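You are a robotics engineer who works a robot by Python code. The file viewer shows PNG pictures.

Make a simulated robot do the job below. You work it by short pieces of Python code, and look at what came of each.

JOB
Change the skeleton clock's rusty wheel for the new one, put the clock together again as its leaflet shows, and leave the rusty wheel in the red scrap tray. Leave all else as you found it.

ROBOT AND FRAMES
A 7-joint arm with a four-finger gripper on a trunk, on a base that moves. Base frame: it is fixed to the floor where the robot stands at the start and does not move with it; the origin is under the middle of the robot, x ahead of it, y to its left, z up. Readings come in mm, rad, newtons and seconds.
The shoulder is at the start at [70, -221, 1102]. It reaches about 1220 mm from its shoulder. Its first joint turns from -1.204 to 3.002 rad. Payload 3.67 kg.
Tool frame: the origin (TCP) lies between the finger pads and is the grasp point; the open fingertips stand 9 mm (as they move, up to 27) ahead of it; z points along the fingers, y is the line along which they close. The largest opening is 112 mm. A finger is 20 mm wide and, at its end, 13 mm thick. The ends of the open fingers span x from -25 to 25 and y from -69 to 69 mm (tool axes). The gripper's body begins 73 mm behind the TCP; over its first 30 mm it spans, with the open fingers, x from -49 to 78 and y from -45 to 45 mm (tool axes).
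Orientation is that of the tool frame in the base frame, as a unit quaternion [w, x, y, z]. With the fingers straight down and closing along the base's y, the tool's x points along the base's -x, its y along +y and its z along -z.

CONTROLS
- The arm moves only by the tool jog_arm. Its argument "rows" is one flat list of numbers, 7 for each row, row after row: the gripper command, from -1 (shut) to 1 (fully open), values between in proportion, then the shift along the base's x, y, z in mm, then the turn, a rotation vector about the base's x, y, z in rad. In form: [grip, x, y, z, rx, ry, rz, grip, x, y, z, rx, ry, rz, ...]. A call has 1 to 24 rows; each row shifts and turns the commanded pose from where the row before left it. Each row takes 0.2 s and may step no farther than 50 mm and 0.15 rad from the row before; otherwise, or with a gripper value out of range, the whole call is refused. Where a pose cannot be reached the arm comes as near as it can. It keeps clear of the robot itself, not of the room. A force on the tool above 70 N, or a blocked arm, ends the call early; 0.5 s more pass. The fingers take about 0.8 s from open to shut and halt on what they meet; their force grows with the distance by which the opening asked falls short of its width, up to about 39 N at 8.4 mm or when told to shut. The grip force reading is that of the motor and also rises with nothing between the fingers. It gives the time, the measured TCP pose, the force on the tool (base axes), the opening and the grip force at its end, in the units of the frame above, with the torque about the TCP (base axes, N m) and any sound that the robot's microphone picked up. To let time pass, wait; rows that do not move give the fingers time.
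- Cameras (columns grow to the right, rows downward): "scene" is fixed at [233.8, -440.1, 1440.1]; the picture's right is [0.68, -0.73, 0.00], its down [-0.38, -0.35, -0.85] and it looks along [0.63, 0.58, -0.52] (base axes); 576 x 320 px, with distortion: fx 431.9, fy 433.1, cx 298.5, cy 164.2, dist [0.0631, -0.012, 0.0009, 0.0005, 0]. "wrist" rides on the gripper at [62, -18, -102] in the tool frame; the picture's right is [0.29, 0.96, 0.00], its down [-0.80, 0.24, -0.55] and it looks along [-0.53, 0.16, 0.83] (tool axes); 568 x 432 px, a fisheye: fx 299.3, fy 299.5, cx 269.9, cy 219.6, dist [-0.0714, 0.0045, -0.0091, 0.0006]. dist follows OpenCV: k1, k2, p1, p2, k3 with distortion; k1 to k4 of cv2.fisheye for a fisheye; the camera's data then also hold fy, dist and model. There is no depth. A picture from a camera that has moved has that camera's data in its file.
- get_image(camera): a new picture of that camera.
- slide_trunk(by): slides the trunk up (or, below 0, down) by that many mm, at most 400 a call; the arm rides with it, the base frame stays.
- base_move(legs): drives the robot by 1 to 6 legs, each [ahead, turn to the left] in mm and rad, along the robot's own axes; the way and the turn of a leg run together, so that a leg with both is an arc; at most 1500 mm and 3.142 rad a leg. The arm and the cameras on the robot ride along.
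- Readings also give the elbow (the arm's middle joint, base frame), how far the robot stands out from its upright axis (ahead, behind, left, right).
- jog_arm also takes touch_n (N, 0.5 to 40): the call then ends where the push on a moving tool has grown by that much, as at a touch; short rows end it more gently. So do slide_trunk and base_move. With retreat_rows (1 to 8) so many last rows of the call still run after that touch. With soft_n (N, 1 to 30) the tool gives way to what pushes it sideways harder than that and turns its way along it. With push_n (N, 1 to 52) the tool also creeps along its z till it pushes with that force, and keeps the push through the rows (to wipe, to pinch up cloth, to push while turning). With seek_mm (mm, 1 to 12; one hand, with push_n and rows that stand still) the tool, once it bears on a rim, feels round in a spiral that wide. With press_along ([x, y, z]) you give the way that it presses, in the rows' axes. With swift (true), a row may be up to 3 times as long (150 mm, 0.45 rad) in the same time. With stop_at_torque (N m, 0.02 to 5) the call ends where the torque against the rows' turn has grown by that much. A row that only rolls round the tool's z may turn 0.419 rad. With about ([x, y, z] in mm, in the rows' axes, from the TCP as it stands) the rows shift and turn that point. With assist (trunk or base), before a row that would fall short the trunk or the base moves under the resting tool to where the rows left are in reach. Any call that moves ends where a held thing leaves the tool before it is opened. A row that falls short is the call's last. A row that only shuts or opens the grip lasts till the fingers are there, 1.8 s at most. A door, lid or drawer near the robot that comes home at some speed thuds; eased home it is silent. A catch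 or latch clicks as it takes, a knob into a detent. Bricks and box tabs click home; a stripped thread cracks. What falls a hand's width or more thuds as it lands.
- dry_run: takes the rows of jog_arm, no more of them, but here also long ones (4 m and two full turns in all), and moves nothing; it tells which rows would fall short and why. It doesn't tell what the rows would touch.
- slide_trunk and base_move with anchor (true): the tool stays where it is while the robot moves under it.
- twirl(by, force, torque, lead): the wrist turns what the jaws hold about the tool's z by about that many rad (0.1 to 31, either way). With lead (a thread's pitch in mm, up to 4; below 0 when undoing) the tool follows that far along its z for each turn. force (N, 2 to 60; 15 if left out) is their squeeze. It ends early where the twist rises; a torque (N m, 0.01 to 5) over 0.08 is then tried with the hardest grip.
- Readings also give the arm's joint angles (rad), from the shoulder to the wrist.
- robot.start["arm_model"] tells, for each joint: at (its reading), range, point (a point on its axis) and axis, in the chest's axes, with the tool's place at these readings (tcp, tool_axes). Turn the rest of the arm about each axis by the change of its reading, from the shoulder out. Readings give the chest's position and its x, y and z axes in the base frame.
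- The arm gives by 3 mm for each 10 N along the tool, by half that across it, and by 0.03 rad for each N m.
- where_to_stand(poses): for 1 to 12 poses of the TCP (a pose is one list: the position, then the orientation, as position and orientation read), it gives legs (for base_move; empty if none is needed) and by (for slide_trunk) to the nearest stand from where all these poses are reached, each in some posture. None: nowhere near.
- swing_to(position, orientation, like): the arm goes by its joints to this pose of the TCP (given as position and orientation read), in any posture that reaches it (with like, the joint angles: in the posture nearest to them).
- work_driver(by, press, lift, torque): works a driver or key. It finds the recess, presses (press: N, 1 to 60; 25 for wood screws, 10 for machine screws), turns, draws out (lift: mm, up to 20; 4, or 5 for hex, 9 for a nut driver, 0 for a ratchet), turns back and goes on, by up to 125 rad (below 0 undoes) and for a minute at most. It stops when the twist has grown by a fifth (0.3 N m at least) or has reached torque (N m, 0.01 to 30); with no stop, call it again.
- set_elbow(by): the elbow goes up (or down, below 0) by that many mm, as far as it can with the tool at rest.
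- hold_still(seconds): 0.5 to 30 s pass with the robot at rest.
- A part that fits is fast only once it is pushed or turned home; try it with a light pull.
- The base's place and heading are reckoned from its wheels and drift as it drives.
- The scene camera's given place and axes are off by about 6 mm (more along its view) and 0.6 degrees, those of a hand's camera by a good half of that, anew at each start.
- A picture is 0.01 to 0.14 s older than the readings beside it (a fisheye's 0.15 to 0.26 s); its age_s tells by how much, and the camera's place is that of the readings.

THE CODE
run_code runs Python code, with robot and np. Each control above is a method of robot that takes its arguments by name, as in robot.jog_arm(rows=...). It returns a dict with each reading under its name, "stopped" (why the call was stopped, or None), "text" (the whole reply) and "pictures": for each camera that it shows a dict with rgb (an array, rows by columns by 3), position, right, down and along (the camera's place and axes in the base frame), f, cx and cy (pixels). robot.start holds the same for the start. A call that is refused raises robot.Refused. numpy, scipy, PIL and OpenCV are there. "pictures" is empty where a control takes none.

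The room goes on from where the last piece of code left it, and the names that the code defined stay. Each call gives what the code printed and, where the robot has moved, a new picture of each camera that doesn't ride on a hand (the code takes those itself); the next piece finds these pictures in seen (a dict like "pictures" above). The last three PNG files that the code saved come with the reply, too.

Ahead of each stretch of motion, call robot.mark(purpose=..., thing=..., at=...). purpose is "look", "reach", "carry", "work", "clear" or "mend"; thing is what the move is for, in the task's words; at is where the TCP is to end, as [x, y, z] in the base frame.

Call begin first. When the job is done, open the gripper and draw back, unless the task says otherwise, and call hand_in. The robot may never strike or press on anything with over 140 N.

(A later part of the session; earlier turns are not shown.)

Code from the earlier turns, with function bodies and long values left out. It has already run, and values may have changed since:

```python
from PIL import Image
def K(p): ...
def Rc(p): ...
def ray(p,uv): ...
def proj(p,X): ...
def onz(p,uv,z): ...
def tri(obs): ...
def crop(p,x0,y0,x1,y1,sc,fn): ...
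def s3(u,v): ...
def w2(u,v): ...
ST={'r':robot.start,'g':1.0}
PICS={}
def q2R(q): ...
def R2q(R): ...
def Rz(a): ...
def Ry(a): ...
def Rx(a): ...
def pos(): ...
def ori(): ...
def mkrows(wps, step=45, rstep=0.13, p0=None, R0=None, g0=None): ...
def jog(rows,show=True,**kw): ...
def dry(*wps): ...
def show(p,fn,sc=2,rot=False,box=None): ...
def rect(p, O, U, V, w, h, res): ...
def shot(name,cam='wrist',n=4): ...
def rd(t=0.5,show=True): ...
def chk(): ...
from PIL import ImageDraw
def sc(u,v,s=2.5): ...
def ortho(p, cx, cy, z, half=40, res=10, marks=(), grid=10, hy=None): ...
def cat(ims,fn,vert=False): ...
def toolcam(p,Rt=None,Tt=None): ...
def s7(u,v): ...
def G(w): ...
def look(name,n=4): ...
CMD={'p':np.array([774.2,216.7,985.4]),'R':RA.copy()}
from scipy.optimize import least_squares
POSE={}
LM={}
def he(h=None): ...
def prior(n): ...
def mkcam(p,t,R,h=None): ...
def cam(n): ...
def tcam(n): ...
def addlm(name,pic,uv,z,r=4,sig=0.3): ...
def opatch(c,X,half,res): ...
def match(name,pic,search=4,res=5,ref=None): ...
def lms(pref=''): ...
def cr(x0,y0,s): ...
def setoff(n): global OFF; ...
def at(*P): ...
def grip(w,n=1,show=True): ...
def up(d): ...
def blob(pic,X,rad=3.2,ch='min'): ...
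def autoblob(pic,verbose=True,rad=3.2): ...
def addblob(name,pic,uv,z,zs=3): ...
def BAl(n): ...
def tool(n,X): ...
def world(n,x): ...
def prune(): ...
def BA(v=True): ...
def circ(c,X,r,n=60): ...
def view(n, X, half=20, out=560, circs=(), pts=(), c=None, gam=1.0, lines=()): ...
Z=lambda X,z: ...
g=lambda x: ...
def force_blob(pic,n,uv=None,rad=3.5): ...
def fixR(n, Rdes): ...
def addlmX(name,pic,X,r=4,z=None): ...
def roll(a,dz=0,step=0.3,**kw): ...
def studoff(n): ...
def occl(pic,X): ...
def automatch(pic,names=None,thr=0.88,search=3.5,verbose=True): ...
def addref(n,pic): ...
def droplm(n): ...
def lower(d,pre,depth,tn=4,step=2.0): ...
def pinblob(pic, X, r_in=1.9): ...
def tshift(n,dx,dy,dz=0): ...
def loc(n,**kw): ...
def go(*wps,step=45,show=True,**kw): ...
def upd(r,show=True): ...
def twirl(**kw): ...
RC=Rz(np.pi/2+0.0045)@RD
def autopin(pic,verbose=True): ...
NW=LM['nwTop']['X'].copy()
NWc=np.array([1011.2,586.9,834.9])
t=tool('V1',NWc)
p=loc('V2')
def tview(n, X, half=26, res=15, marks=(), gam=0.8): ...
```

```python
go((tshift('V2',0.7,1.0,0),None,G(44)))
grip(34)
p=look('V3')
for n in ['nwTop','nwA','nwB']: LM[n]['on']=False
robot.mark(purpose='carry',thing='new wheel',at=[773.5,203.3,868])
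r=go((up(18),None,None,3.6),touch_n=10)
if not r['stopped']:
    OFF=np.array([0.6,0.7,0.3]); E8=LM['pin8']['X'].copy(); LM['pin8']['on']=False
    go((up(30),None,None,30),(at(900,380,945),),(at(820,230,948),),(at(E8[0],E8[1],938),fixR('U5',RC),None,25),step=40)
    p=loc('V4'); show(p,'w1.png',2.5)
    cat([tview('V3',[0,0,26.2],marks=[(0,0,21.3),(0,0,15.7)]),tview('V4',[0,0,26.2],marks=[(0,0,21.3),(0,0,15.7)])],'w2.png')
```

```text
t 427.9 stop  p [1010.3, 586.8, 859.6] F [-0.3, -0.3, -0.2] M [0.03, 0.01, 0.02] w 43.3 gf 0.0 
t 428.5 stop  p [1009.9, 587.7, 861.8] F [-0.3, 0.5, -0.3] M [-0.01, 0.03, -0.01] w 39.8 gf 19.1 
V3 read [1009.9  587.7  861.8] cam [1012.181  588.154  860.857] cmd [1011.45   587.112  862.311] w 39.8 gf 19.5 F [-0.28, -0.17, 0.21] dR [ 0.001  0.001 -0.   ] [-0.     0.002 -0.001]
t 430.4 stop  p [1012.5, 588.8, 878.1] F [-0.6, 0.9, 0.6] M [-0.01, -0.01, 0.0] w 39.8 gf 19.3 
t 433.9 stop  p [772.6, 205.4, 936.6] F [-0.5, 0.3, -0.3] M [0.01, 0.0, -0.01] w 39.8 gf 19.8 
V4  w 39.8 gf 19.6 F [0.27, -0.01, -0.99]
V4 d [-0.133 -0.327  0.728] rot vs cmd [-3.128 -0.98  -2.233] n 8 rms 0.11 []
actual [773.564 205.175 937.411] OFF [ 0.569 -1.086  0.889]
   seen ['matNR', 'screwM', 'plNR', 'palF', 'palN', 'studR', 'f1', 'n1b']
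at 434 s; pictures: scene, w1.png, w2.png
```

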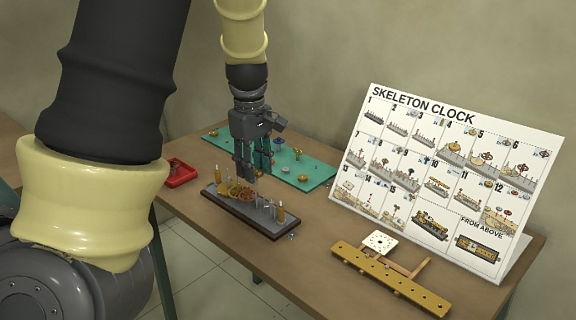

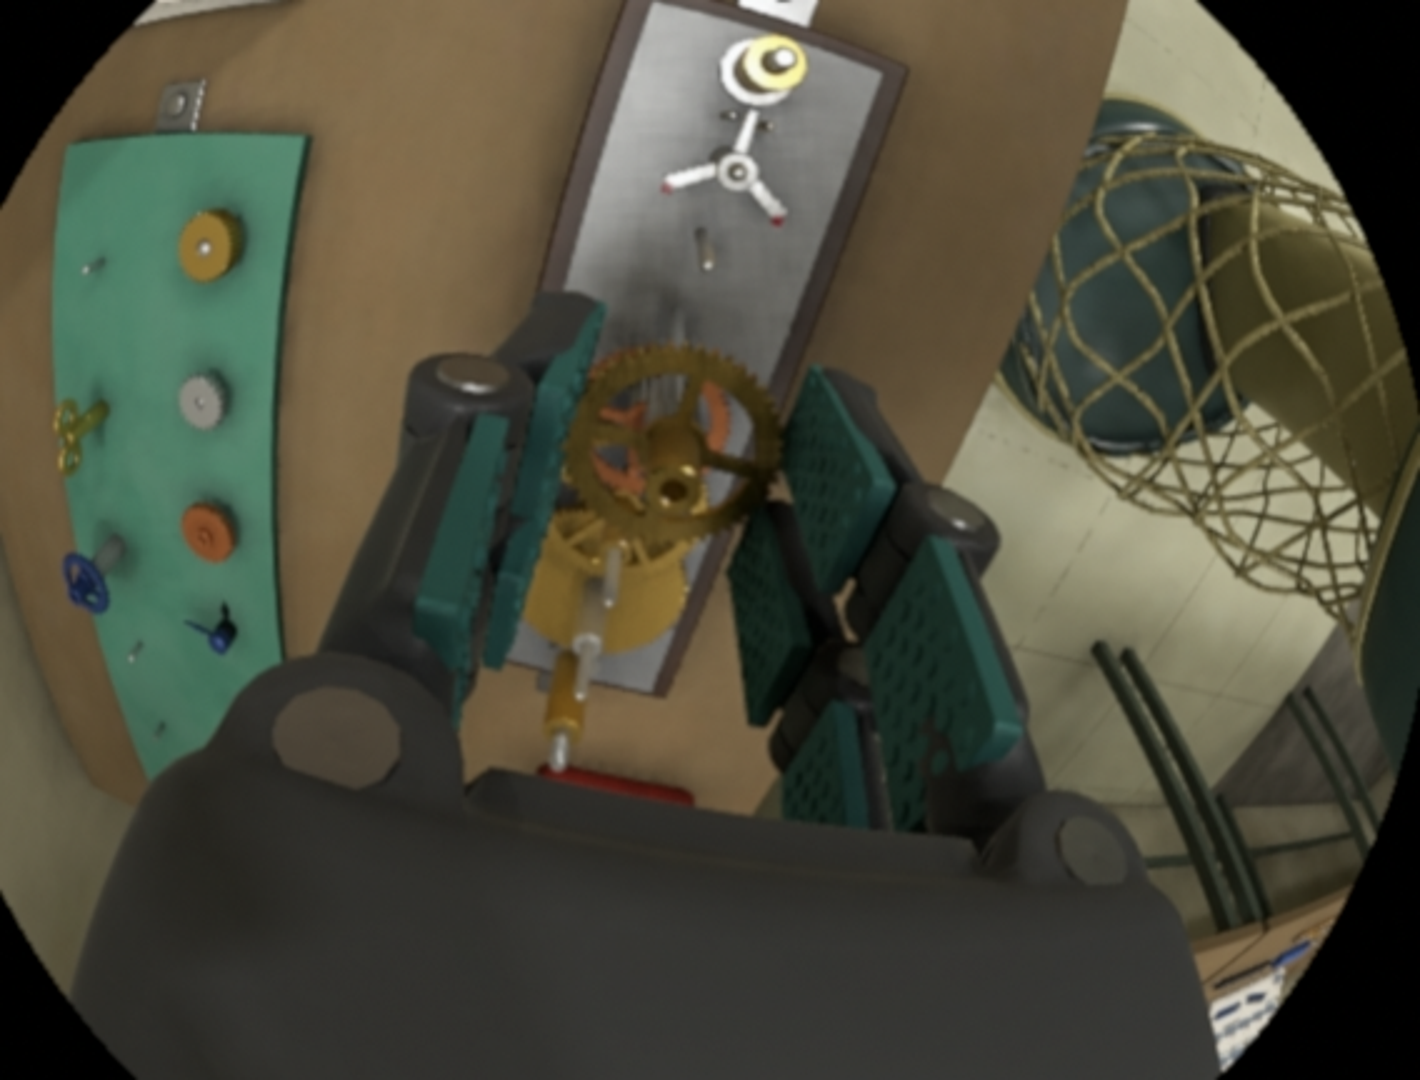

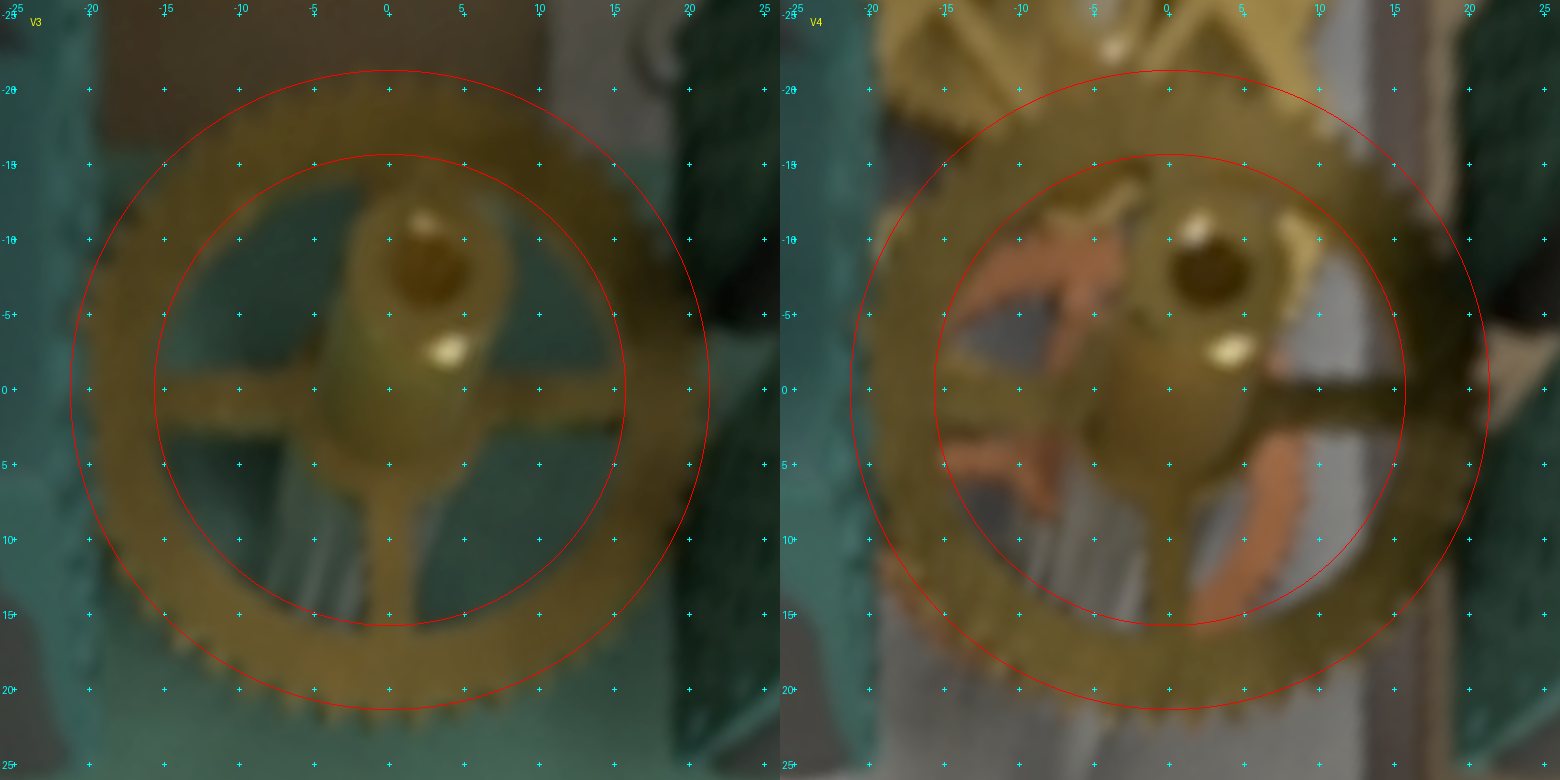

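```python
def timg(n,X,half,res): return rect(tcam(n),[X[0]-half,X[1]-half,X[2]],[0,1,0],[1,0,0],2*half,2*half,res).astype(np.float32)
def simfit(A,B,mask,res,half,p0=(0,0,1,0)):
    # B(p)=A(s*R*p+t): returns shift (mm, image axes x=tool y, y=tool x), scale, angle
    g=(np.arange(A.shape[0])+.5)/res-half; u,v=np.meshgrid(g,g); u=u[mask];v=v[mask]; b=B[mask]; b=(b-b.mean(0))/b.std(0)
    from scipy.ndimage import map_coordinates
    def f(p):
        c,s=p[2]*np.cos(p[3]),p[2]*np.sin(p[3]); uu=(c*u-s*v+p[0]+half)*res-.5; vv=(s*u+c*v+p[1]+half)*res-.5
        a=map_coordinates(A,[vv,uu],order=1); return (a-a.mean())/a.std()-b
    r=least_squares(f,p0,x_scale=[1,1,.02,.02],diff_step=None); return r.x,np.sqrt((r.fun**2).mean())
half,res=26,8
ch=lambda im: im[...,0]-im[...,1]*0.8
A=ch(timg('V2',[0,0,26.3],half,res));B=ch(timg('V3',[0,0,26.3],half,res))
g=(np.arange(A.shape[0])+.5)/res-half; u,v=np.meshgrid(g,g); rr=np.hypot(u,v-0.8)
mask=(rr<23)&(rr>7)&(np.abs(u)<18)&~((v<0)&(np.abs(u-2)<8)&(v>-15.5))&~((u<0)&(u>-10)&(v>2)&(v<16))&(v>-15)
print(simfit(A,B,mask,res,half,(1,0,1,0)))
automatch('V3',verbose=False);autoblob('V3');BAl('V3');print(POSE['V2'][0],POSE['V3'][0],tool('V2',NWc),tool('V3',NWc))
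print(LM['pin8']['X'],POSE['V4'][0])
```

```text
(array([ 1.304, -0.09 ,  0.999,  0.007]), np.float32(0.145806))
V3 n5 [0.6 0.8] r1.2; f5 [1.2 0.8] r1.2; n6 [0.7 1.1] r1.2
HE [-0.484  0.158 -0.307] [-0.663 -3.648 -0.865] EXT {36.4: 27.6, 112.2: 9.9, 24.5: 27.6, 69.9: 23.7}
V3 d [ 0.503 -0.246 -0.169] rot vs cmd [ 0.533  1.32  -0.09 ] n 3 rms 0.11 []
[1012.398  587.614  861.161] [1011.543  587.681  861.159] [ 0.666  1.022 26.269] [ 0.719  0.166 26.263]
[773.539 203.39  863.657] [773.567 205.173 937.413]
at 434 s; pictures: none, as the robot has not moved
```

```python
setoff('V4')
VB=np.array([0.95,-0.05,55.4]); T8=lambda: Z(LM['pin8']['X'],864.3)
d=T8()-world('V4',VB); print(d)
go((CMD['p']+d+[0,0,3],),step=8)
p=loc('V5'); d=T8()-world('V5',VB); print(d)
P=CMD['p']+d*[0.75,0.75,1]+[0,0,1.2]
r=go((P,),(P+[0,0,-8],None,None,1.3),touch_n=4)
p=loc('V6'); print(T8()-world('V6',VB))
cat([tview(n,[0,0,26.2],marks=[(0.8,0,21.3),(0.8,0,15.7)]) for n in ['V5','V6']],'w2.png')
```

```text
actual [773.567 205.173 937.413] OFF [ 0.566 -1.084  0.887]
[ -0.328  -0.86  -17.713]
t 435.1 stop  p [772.3, 204.3, 923.9] F [0.6, 0.1, 0.0] M [0.02, -0.01, -0.01] w 39.8 gf 19.5 
V5  w 39.8 gf 20.0 F [-0.53, -0.32, -0.32]
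V5 d [-0.281 -0.337 -0.924] rot vs cmd [-3.029  0.226 -2.435] n 8 rms 0.14 []
actual [773.67  204.076 923.208] OFF [ 0.134 -0.846  0.378]
   seen ['matNR', 'plNR', 'palF', 'palN', 'studR', 'f1', 'pin6', 'n1b']
[-0.362  0.238 -3.508]
t 437.5 stop  p [772.5, 203.9, 911.5] F [-0.4, 0.6, 0.0] M [0.04, -0.01, -0.01] w 39.8 gf 19.0 
V6  w 39.8 gf 19.5 F [0.14, 0.69, -0.27]
V6 d [-0.1    0.19   0.196] rot vs cmd [-2.413 -0.599 -2.099] n 6 rms 0.09 []
actual [773.162 204.048 912.569] OFF [ 0.371 -0.64   0.709]
   seen ['plNR', 'palF', 'palN', 'studR', 'f1', 'n1b']
[0.103 0.229 7.131]
at 438 s; pictures: scene, w2.png
```

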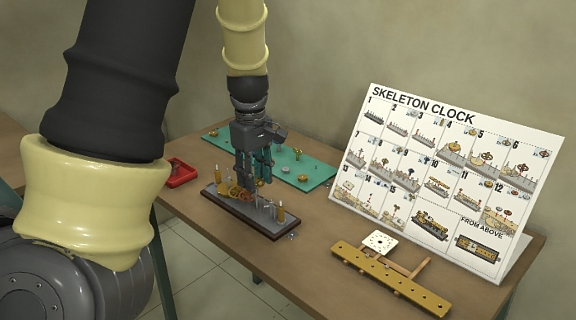

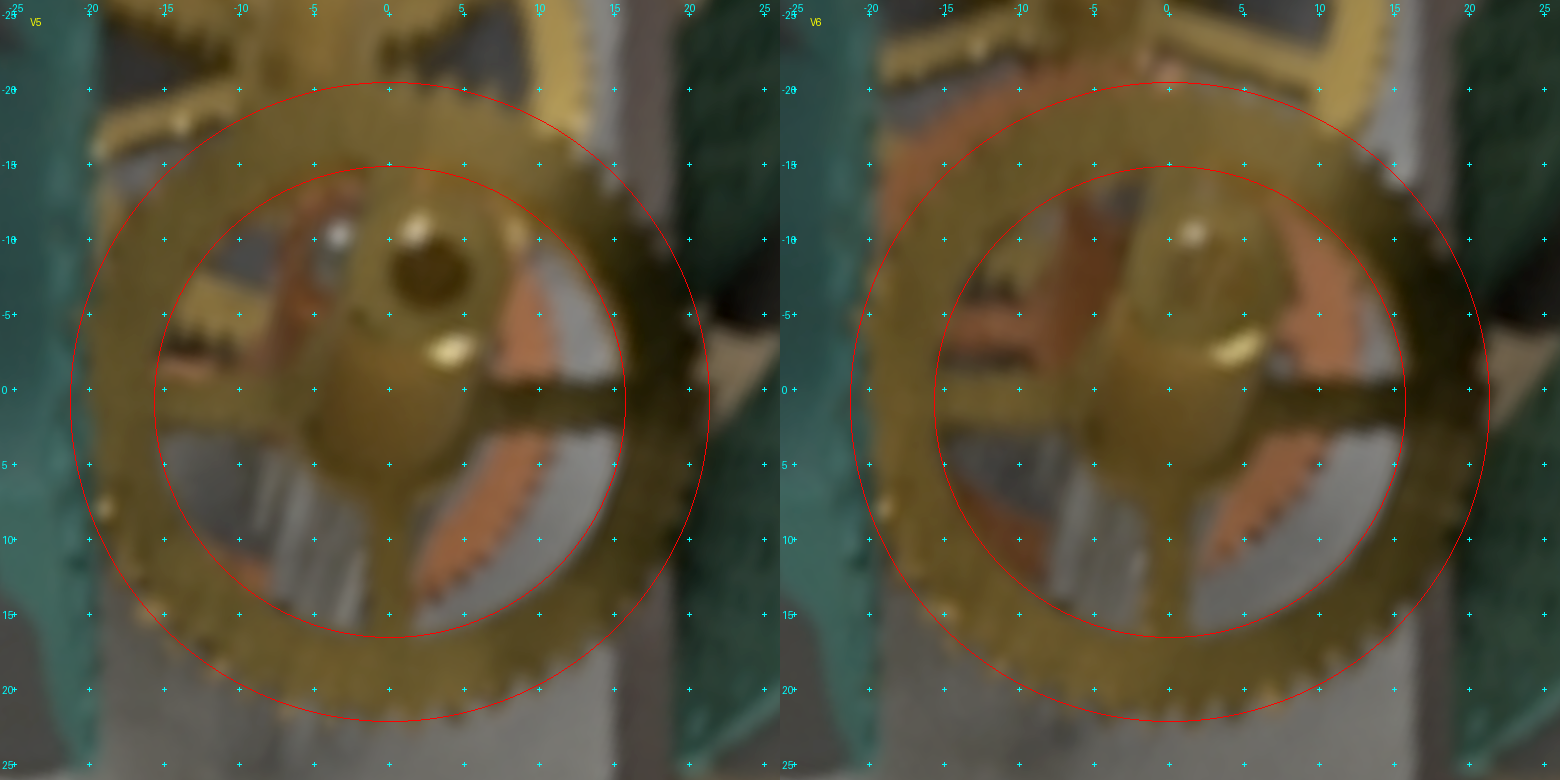

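```python
show(PICS['V6'],'a.png',sc=2)
print(POSE['V6'])
```

```text
(array([773.162, 204.048, 912.569]), array([[ 0.   , -1.   ,  0.004],
       [-1.   , -0.   ,  0.001],
       [-0.001, -0.004, -1.   ]]))
at 438 s; pictures: a.png
```

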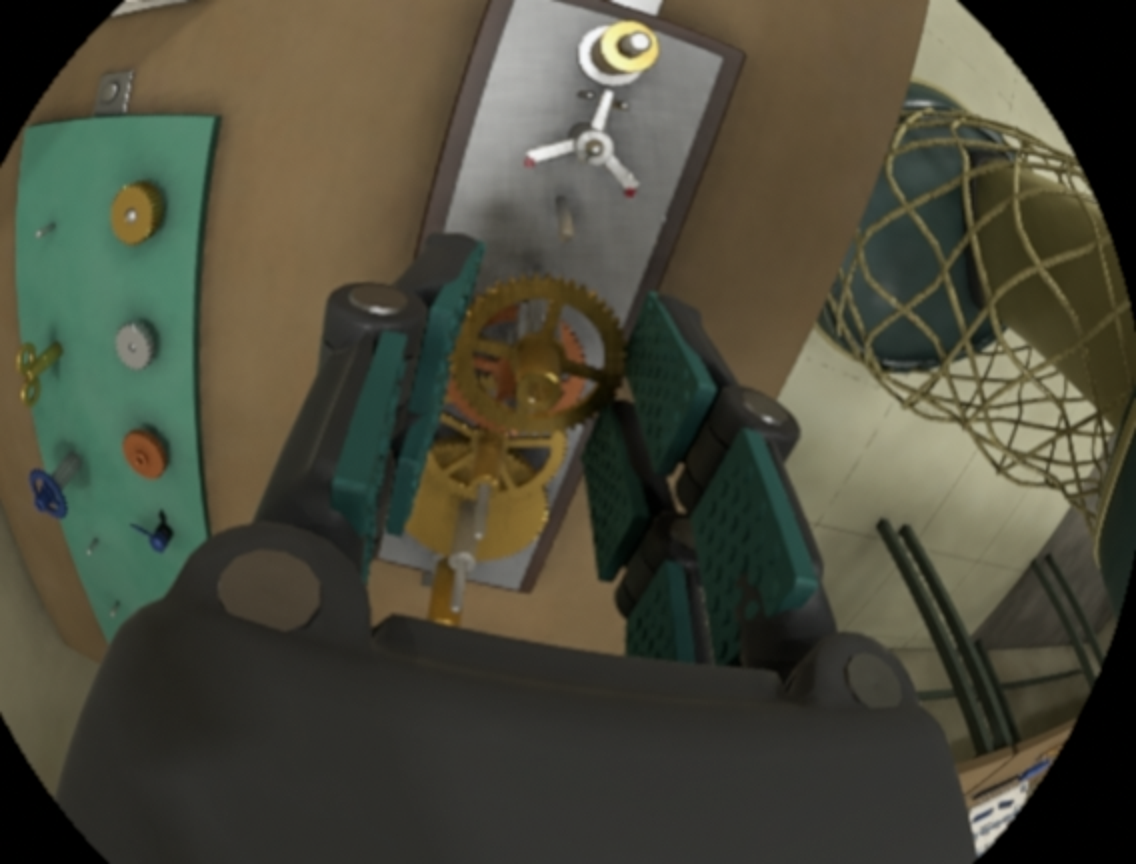

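```python
robot.mark(purpose='carry',thing='new wheel',at=[773.3,204.2,868.5])
r=go((at(773.25,204.25,878),None,None,4.0),(at(773.25,204.25,869.3),None,None,1.8),touch_n=4)
print(r['stopped'])
p=loc('V7'); show(p,'a.png',sc=2)
```

```text
t 441.3 stop stopped in row 14: the force on the tool changed by as much as was ask p [772.4, 202.8, 872.8] F [-0.7, 0.1, -0.6] M [0.02, 0.03, -0.01] w 39.8 gf 19.6 
stopped in row 14: the force on the tool changed by as much as was asked; the commanded pose now lies on the row's line, as far along as the tool got
V7  w 39.8 gf 19.4 F [-0.37, 1.63, -0.89]
V7 d [ 0.084  0.577 -0.596] rot vs cmd [-0.319  0.725 -0.076] n 5 rms 0.22 []
actual [773.451 204.099 873.071] OFF [-1.051 -1.299 -0.271]
   seen ['plNR', 'palF', 'palN', 'pin6', 'n1b']
at 442 s; pictures: scene, a.png
```

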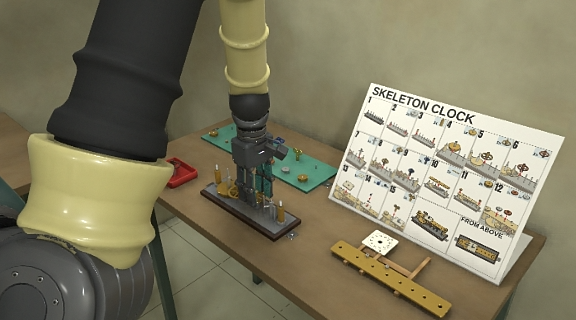

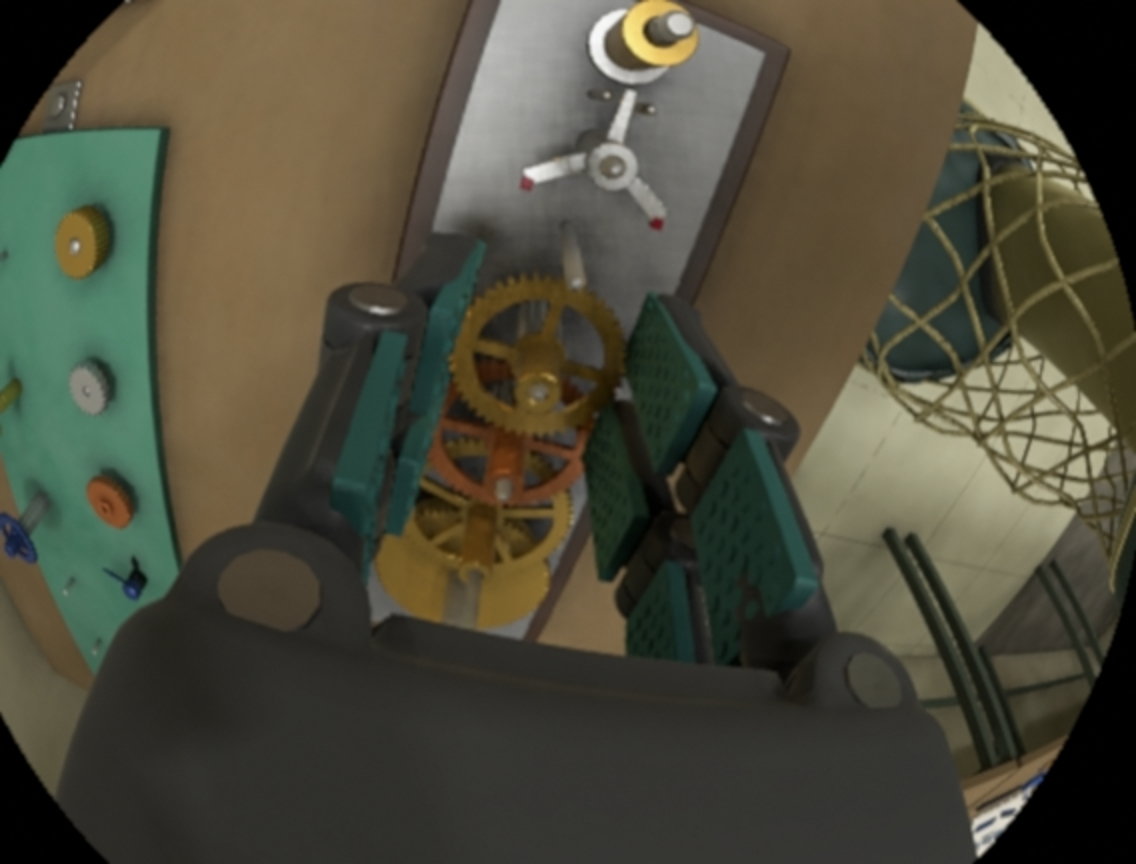

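```python
cat([tview('V6',[0.95,-0.05,26.3],half=26,res=11,marks=[(0.95,-0.05,20.5)]),tview('V7',[0.95,-0.05,26.3],half=26,res=11,marks=[(0.95,-0.05,20.5)])],'a.png')
print([k for k in PICS])
```

```text
['L1', 'S0', 'W0', 'L2', 'L3', 'S1', 'L4', 'A1', 'A2', 'K1', 'K2', 'K3', 'K4', 'K5', 'K6', 'S2', 'K7', 'K8', 'M1', 'M2', 'M3', 'S3', 'tmp', 'M4', 'M5', 'M6', 'M7', 'M8', 'M9', 'D1', 'D2', 'D3', 'D4', 'D5', 'S4', 'D6', 'D7', 'N1', 'N2', 'N3', 'N4', 'N5', 'N6', 'N7', 'N8', 'N9', 'N10', 'N11', 'N12', 'H1', 'H2', 'H3', 'H4', 'H5', 'H6', 'H7', 'H8', 'H9', 'H10', 'H11', 'R1', 'R2', 'R3', 'R4', 'R5', 'R6', 'R7', 'R8', 'Q1', 'Q2', 'Q3', 'Q4', 'Q5', 'S5', 'Q6', 'Q7', 'Q8', 'Q9', 'Q10', 'Q11', 'P1', 'P2', 'P3', 'P4', 'P5', 'P6', 'P7', 'P8', 'E0', 'E1', 'S6', 'E2', 'E3', 'E4', 'E5', 'E6', 'E7', 'E8', 'E9', 'E10', 'U1', 'U2', 'U3', 'U4', 'U5', 'U6', 'U7', 'V1', 'V2', 'V3', 'V4', 'V5', 'V6', 'V7']
at 442 s; pictures: a.png
```

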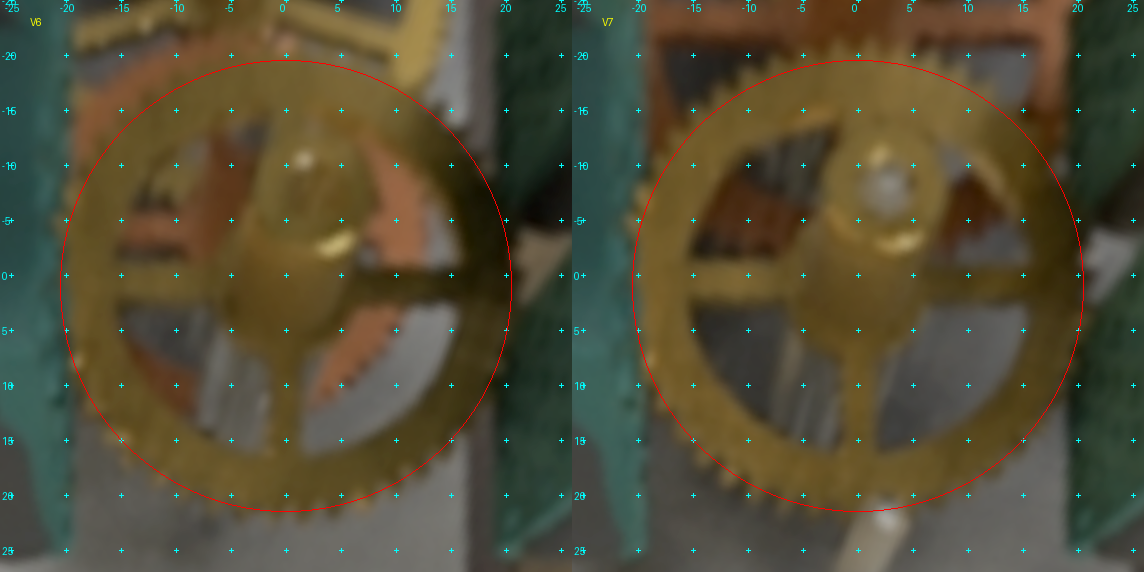

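```python
r=go((at(773.35,204.25,867.0),None,None,1.2),touch_n=5)
p=loc('V8'); 
cat([tview('V7',[0.95,-0.05,26.3],half=26,res=11,marks=[(0.95,-0.05,20.5)]),tview('V8',[0.95,-0.05,26.3],half=26,res=11,marks=[(0.95,-0.05,20.5)])],'a.png')
```

```text
t 443.8 stop stopped in row 6: the force on the tool changed by as much as was aske p [773.2, 204.7, 868.7] F [-1.1, 0.4, 1.3] M [0.04, 0.04, -0.01] w 39.8 gf 19.1 
V8  w 39.8 gf 19.7 F [-0.51, 0.11, 0.93]
V8 d [-0.184 -0.346  0.206] rot vs cmd [ 0.248 -0.211 -0.25 ] n 5 rms 0.15 []
actual [773.62  204.139 869.05 ] OFF [-0.42   0.561 -0.35 ]
   seen ['plNR', 'palF', 'palN', 'pin6', 'n1b']
at 444 s; pictures: scene, a.png
```

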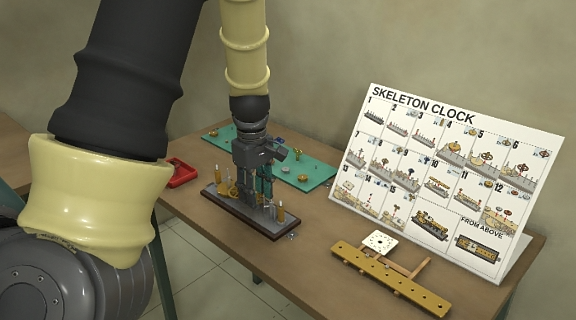

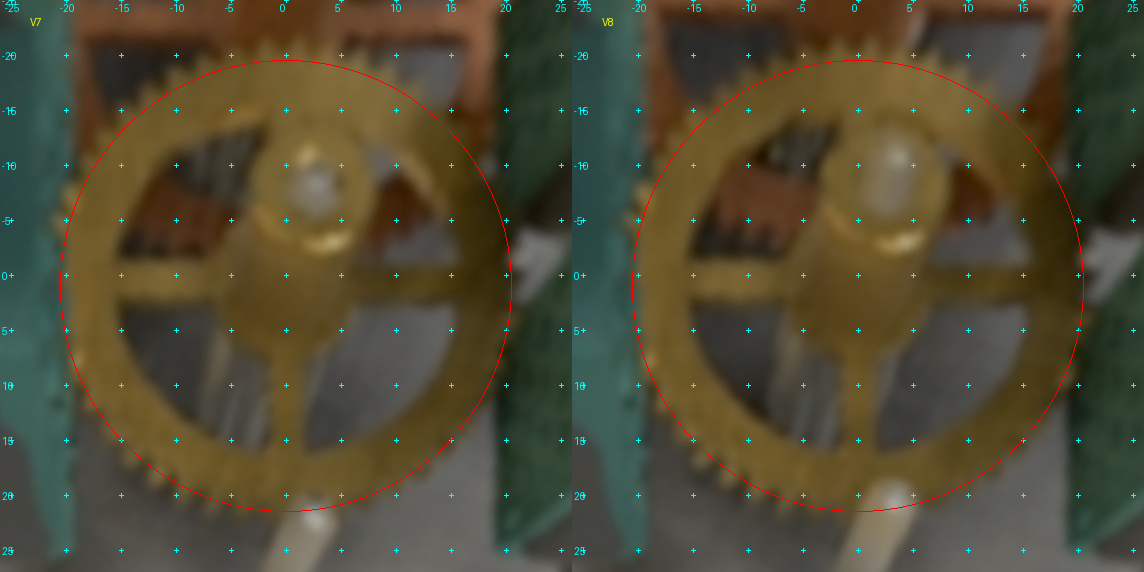

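```python
for n in ['U1','U2','U3','U4','U5']: print(n,POSE[n][0] if n in POSE else None,PICS[n]['w'])
ims=[view(n,[773.54,203.39,858],half=16,out=380) for n in ['U2','U3','V8']]
cat(ims,'a.png')
```

```text
U1 [773.149 203.118 919.84 ] 52.1
U2 [774.639 203.449 879.156] 50.1
U3 [773.767 203.581 868.483] 50.1
U4 [773.767 203.626 868.245] 39.4
U5 [773.035 203.205 928.025] 39.4
at 444 s; pictures: a.png
```

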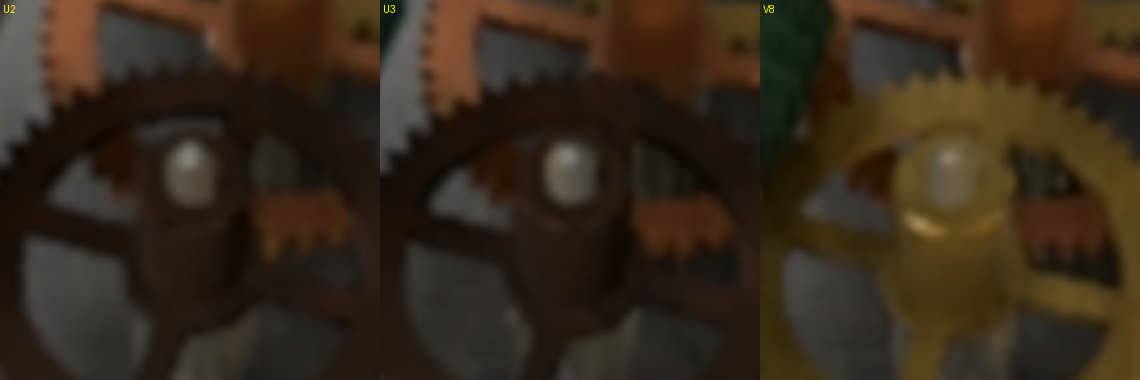

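```python
robot.mark(purpose='clear',thing='new wheel',at=[773.5,204.1,915])
grip(50)
go((up(14),None,None,14),(up(48),None,None,34))
robot.mark(purpose='reach',thing='blue escape wheel',at=[1011.9,386.6,868.1])
go((at(800,225,925),None,G(43),40),(at(985,366,915),None,None,45),(at(1011.9,386.6,895),None,None,25),(at(1011.9,386.6,879),None,None,12))
p=loc('X1'); show(p,'a.png',sc=2)
print(tool('X1',[1012.3,371.1,841.9]))
for n in ['E7','E8','E9','E10']: print(n,POSE[n][0] if n in POSE else None,PICS[n]['w'])
```

```text
t 444.9 stop  p [773.5, 204.5, 868.5] F [-0.1, 0.5, 0.0] M [-0.06, -0.01, 0.03] w 49.4 gf 0.1 
t 445.8 stop  p [773.1, 201.5, 917.3] F [-0.7, 0.2, -0.7] M [0.02, -0.01, -0.01] w 49.4 gf 0.1 
t 448.4 stop  p [1010.9, 387.9, 878.8] F [0.1, -0.5, 0.1] M [-0.02, 0.02, 0.02] w 42.4 gf 0.0 
X1  w 42.4 gf 0.0 F [-0.21, -0.13, 0.09]
X1 d [ 0.625 -0.865 -0.319] rot vs cmd [-0.114  0.244  1.46 ] n 5 rms 0.08 []
actual [1011.784  386.997  879.327] OFF [-0.304  0.164 -0.676]
   seen ['plFL', 'ratch', 'hourw', 'f4', 'f5']
[16.052 -0.343 37.362]
E7 [1013.219  386.814  907.448] 33.1
E8 [1011.259  386.897  881.008] 33.1
E9 [1011.724  386.595  868.187] 33.1
E10 [1010.852  386.309  868.181] 43.2
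at 449 s; pictures: scene, a.png
```

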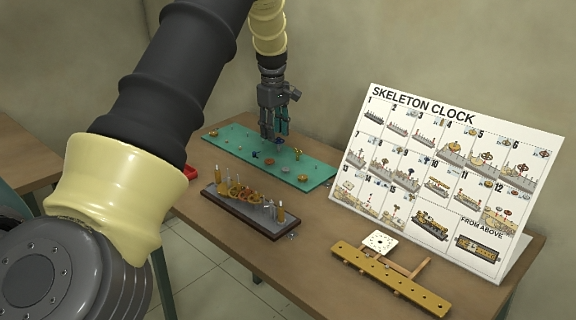

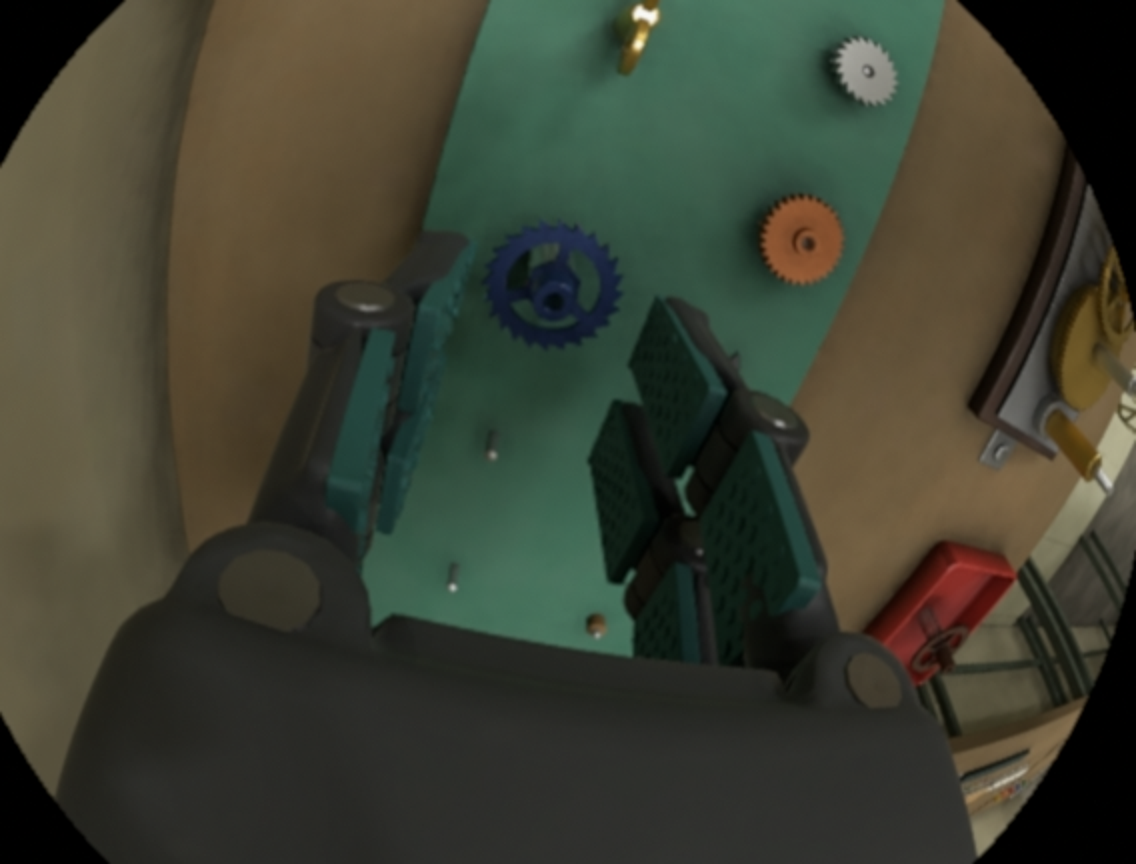

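```python
c=tool('X1',[1012.3,371.1,841.9])
cat([tview('X1',c,half=22,res=13,marks=[(c[0],c[1],17.2)],gam=0.6),tview('E9',[15.55,0,26.2],half=22,res=13,marks=[(15.55,0,17.2)],gam=0.6)],'a.png')
```

```text
at 449 s; pictures: a.png
```

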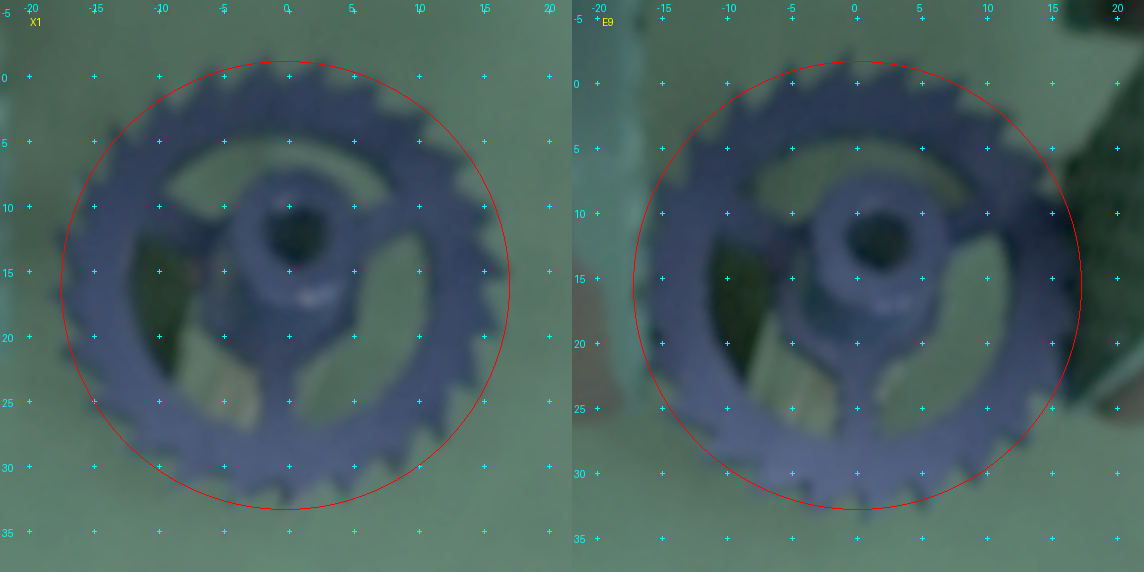

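```python
go((tshift('X1',0.1,-0.7,-6),None,None,6),(tshift('X1',0.1,-0.7,-11.1),None,None,3),touch_n=5)
grip(28)
p=loc('X2')
cat([tview('X2',[15.55,0,26.2],half=22,res=13,marks=[(15.55,0,17.2)],gam=0.6),tview('E9',[15.55,0,26.2],half=22,res=13,marks=[(15.55,0,17.2)],gam=0.6)],'a.png')
```

```text
t 450.2 stop  p [1011.3, 384.9, 866.5] F [-1.0, 0.1, 0.2] M [0.01, 0.0, 0.02] w 42.4 gf 0.1 
t 450.9 stop  p [1012.3, 385.7, 867.3] F [1.1, -0.9, 1.3] M [-0.08, -0.01, 0.0] w 33.1 gf 18.7 
X2  w 33.1 gf 18.9 F [0.38, -0.75, 0.77]
X2 d [ 0.05  -0.515 -0.486] rot vs cmd [-0.632  0.169 -0.105] n 4 rms 0.06 []
actual [1012.797  385.738  867.275] OFF [-0.616  1.323  0.275]
   seen ['plFL', 'ratch', 'hourw', 'f4']
at 451 s; pictures: scene, a.png
```

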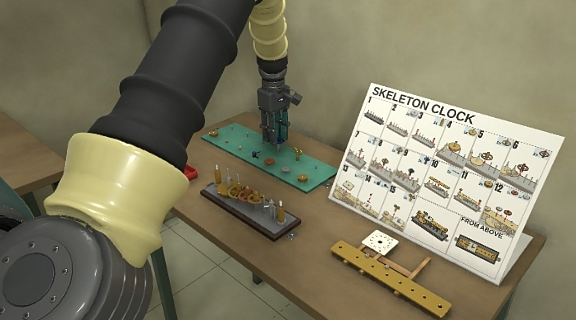

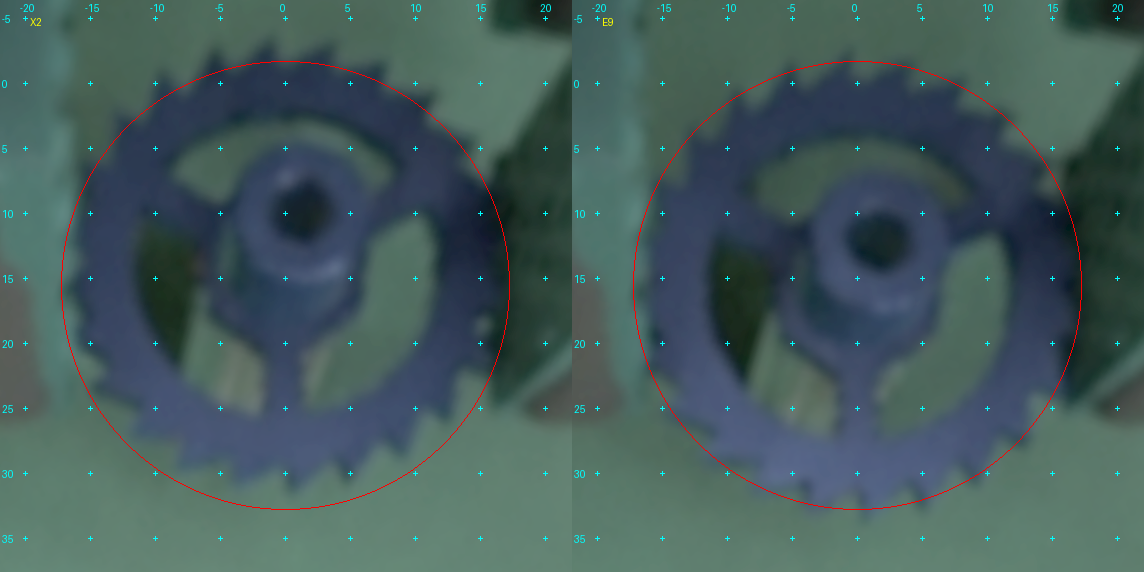

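```python
robot.mark(purpose='carry',thing='blue escape wheel',at=[773.66,191.2,873.8])
P=CMD['p'].copy()
go((P+[0,0,8],None,None,8),(P+[0,0,35],None,None,14),(at(985,364,935),None,None,35),(at(800,213,945),None,None,45),(at(773.66,191.2,937),None,None,20))
p=loc('X3'); show(p,'b.png',sc=2)
cat([tview('X3',[14.2,0,25.4],half=22,res=13,marks=[(14.2,0,17.5)],gam=0.6),tview('E7',[15.55,0,26.2],half=22,res=13,marks=[(15.55,0,17.5)],gam=0.6)],'a.png')
```

```text
t 455.0 stop  p [772.4, 191.8, 938.8] F [-0.3, 0.0, -1.0] M [-0.02, 0.04, -0.01] w 33.1 gf 18.5 
X3  w 33.1 gf 18.4 F [-0.15, -0.34, -0.47]
X3 d [-0.005 -0.107  0.007] rot vs cmd [ 0.277  1.145 -0.17 ] n 11 rms 0.14 []
actual [773.238 192.108 939.114] OFF [-0.195  0.415 -1.839]
   seen ['matNR', 'screwM', 'plFR', 'plNR', 'palF', 'palN', 'studR', 'f1', 'pin6', 'pin7', 'n1b']
at 456 s; pictures: scene, b.png, a.png
```

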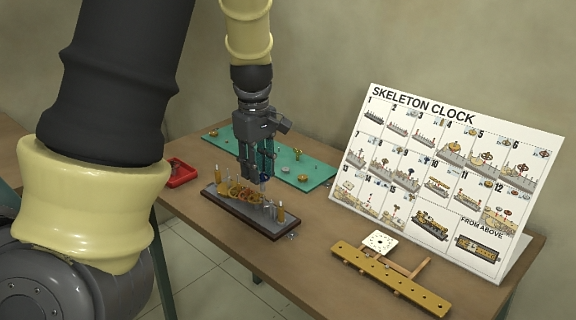

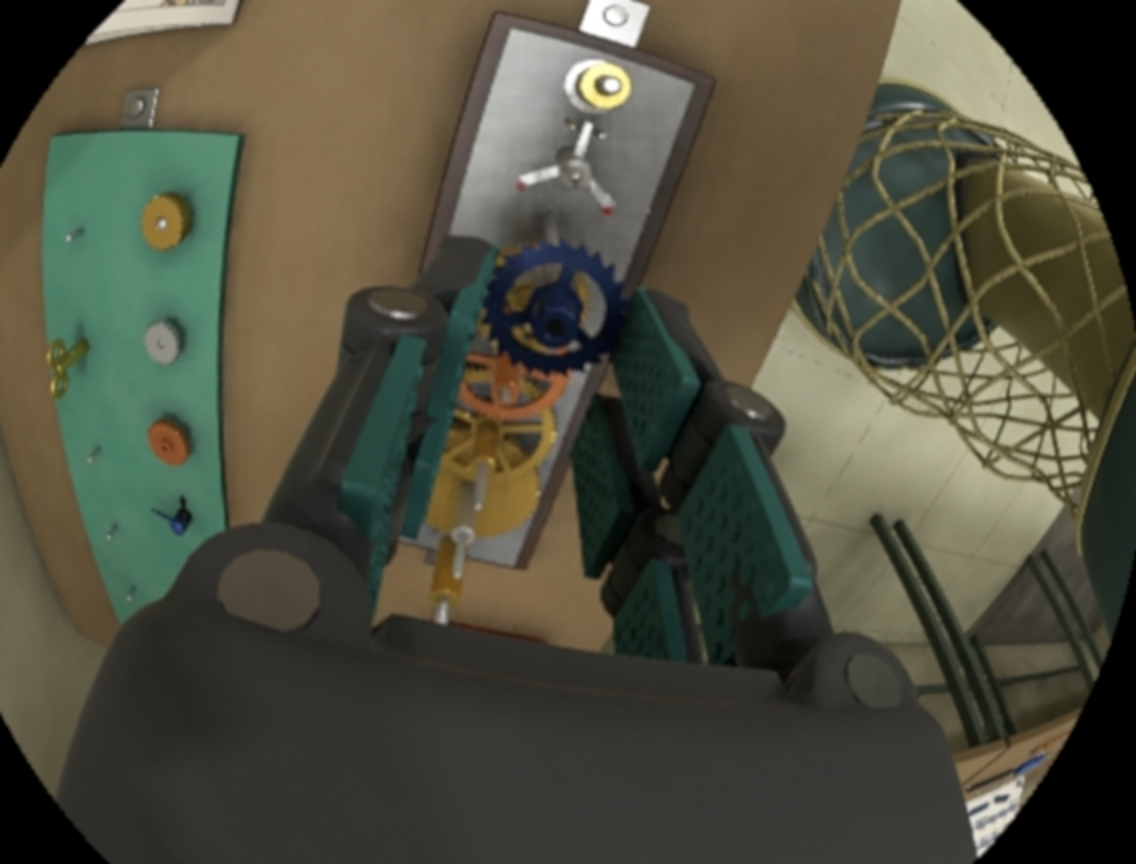

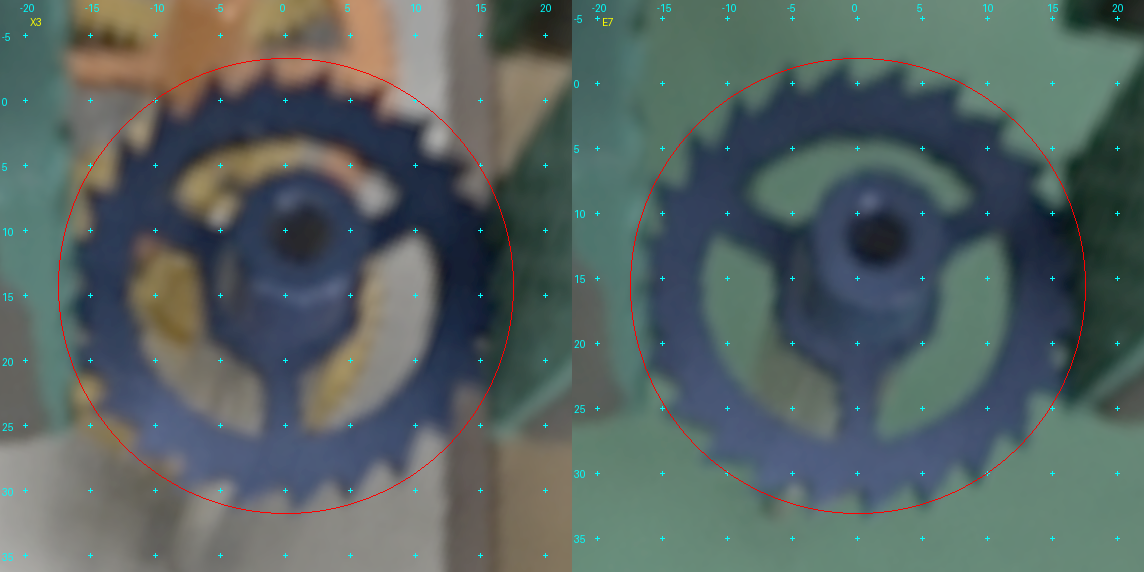

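```python
for n in ['E2','E3','E4','E5','E6']: print(n,POSE[n][0],PICS[n]['w'],tool(n,[773.66,176.9,848.3]),tool(n,[773.66,176.9,857.2]))
ims=[]
for n,c in [('E4',[15.55,0,26.2]),('E7',[15.55,0,26.2]),('X3',[14.2,0,25.4])]:
    ims.append(tview(n,c,half=14,res=20,marks=[],gam=0.5))
cat(ims,'a.png')
```

```text
E2 [774.388 193.495 889.031] 40.3 [16.699  0.803 40.687] [16.675  0.804 31.787]
E3 [774.197 192.157 873.092] 40.3 [15.35   0.604 24.733] [15.316  0.606 15.833]
E4 [773.758 192.988 874.666] 33.1 [16.151  0.098 26.328] [16.129  0.123 17.428]
E5 [773.668 192.57  882.124] 33.1 [15.776 -0.03  33.775] [15.748 -0.005 24.875]
E6 [773.094 191.568 933.701] 33.1 [14.874 -0.627 85.365] [14.852 -0.613 76.465]
at 456 s; pictures: a.png
```

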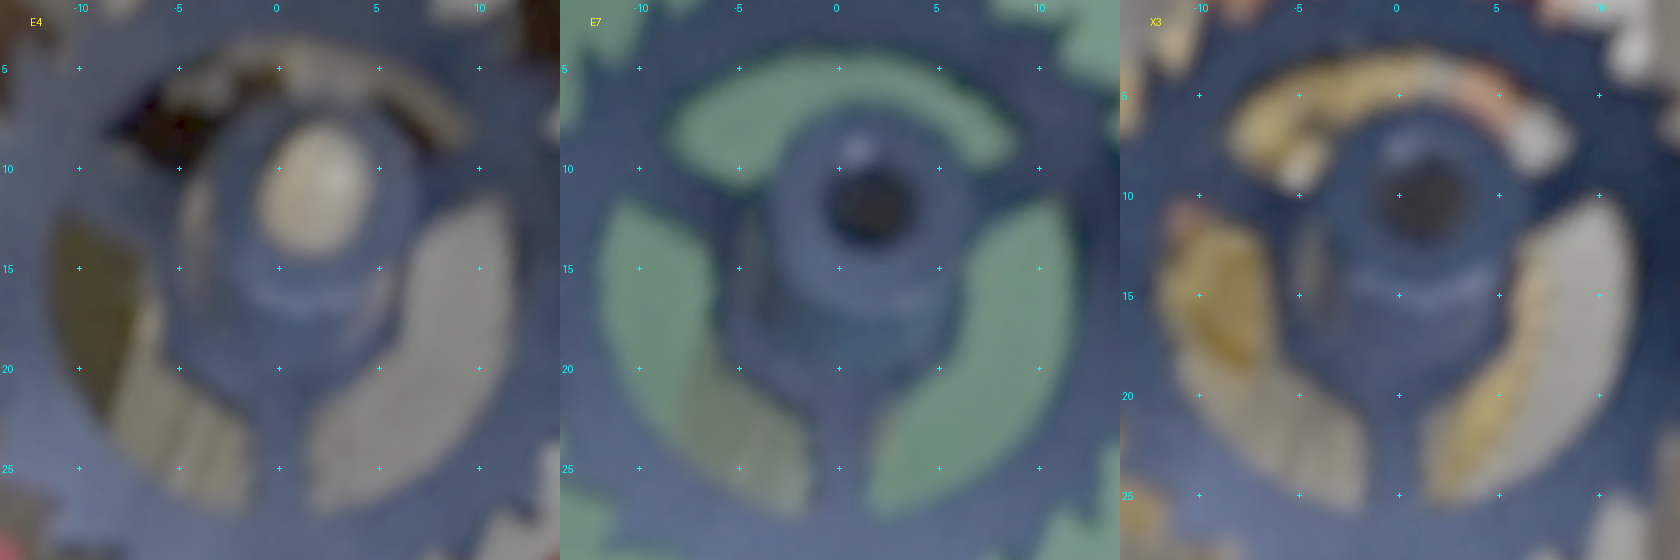

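```python
EB=[14.5,0.1,60.2]; T9=np.array([773.66,176.9,864.3])
print(POSE['X3'][1]); d=T9+[0,0,3]-world('X3',EB); print(d)
go((CMD['p']+d,None,None,6))
p=loc('X4'); print(T9-world('X4',EB))
cat([view('X4',T9,half=22,out=560,circs=[(world('X4',EB),4.5)],pts=[T9],gam=0.6),tview('X4',[14.2,0,25.4],half=14,res=20,gam=0.5)],'a.png')
```

```text
[[-0.    -1.     0.003]
 [-1.     0.     0.005]
 [-0.005 -0.003 -1.   ]]
[  0.338  -0.981 -11.55 ]
t 456.4 stop  p [773.0, 190.2, 927.6] F [0.0, -0.6, -0.2] M [0.01, 0.0, 0.03] w 33.1 gf 18.6 
X4  w 33.1 gf 19.1 F [0.05, 0.3, -0.32]
X4 d [-0.004 -1.032 -0.254] rot vs cmd [ 0.588  1.323 -0.123] n 11 rms 0.14 []
actual [773.408 189.89  927.236] OFF [-0.027  1.652 -1.51 ]
   seen ['matNR', 'screwM', 'plFR', 'plNR', 'palF', 'palN', 'studR', 'f1', 'pin6', 'pin7', 'n1b']
[ 0.178  1.219 -2.666]
at 457 s; pictures: scene, a.png
```

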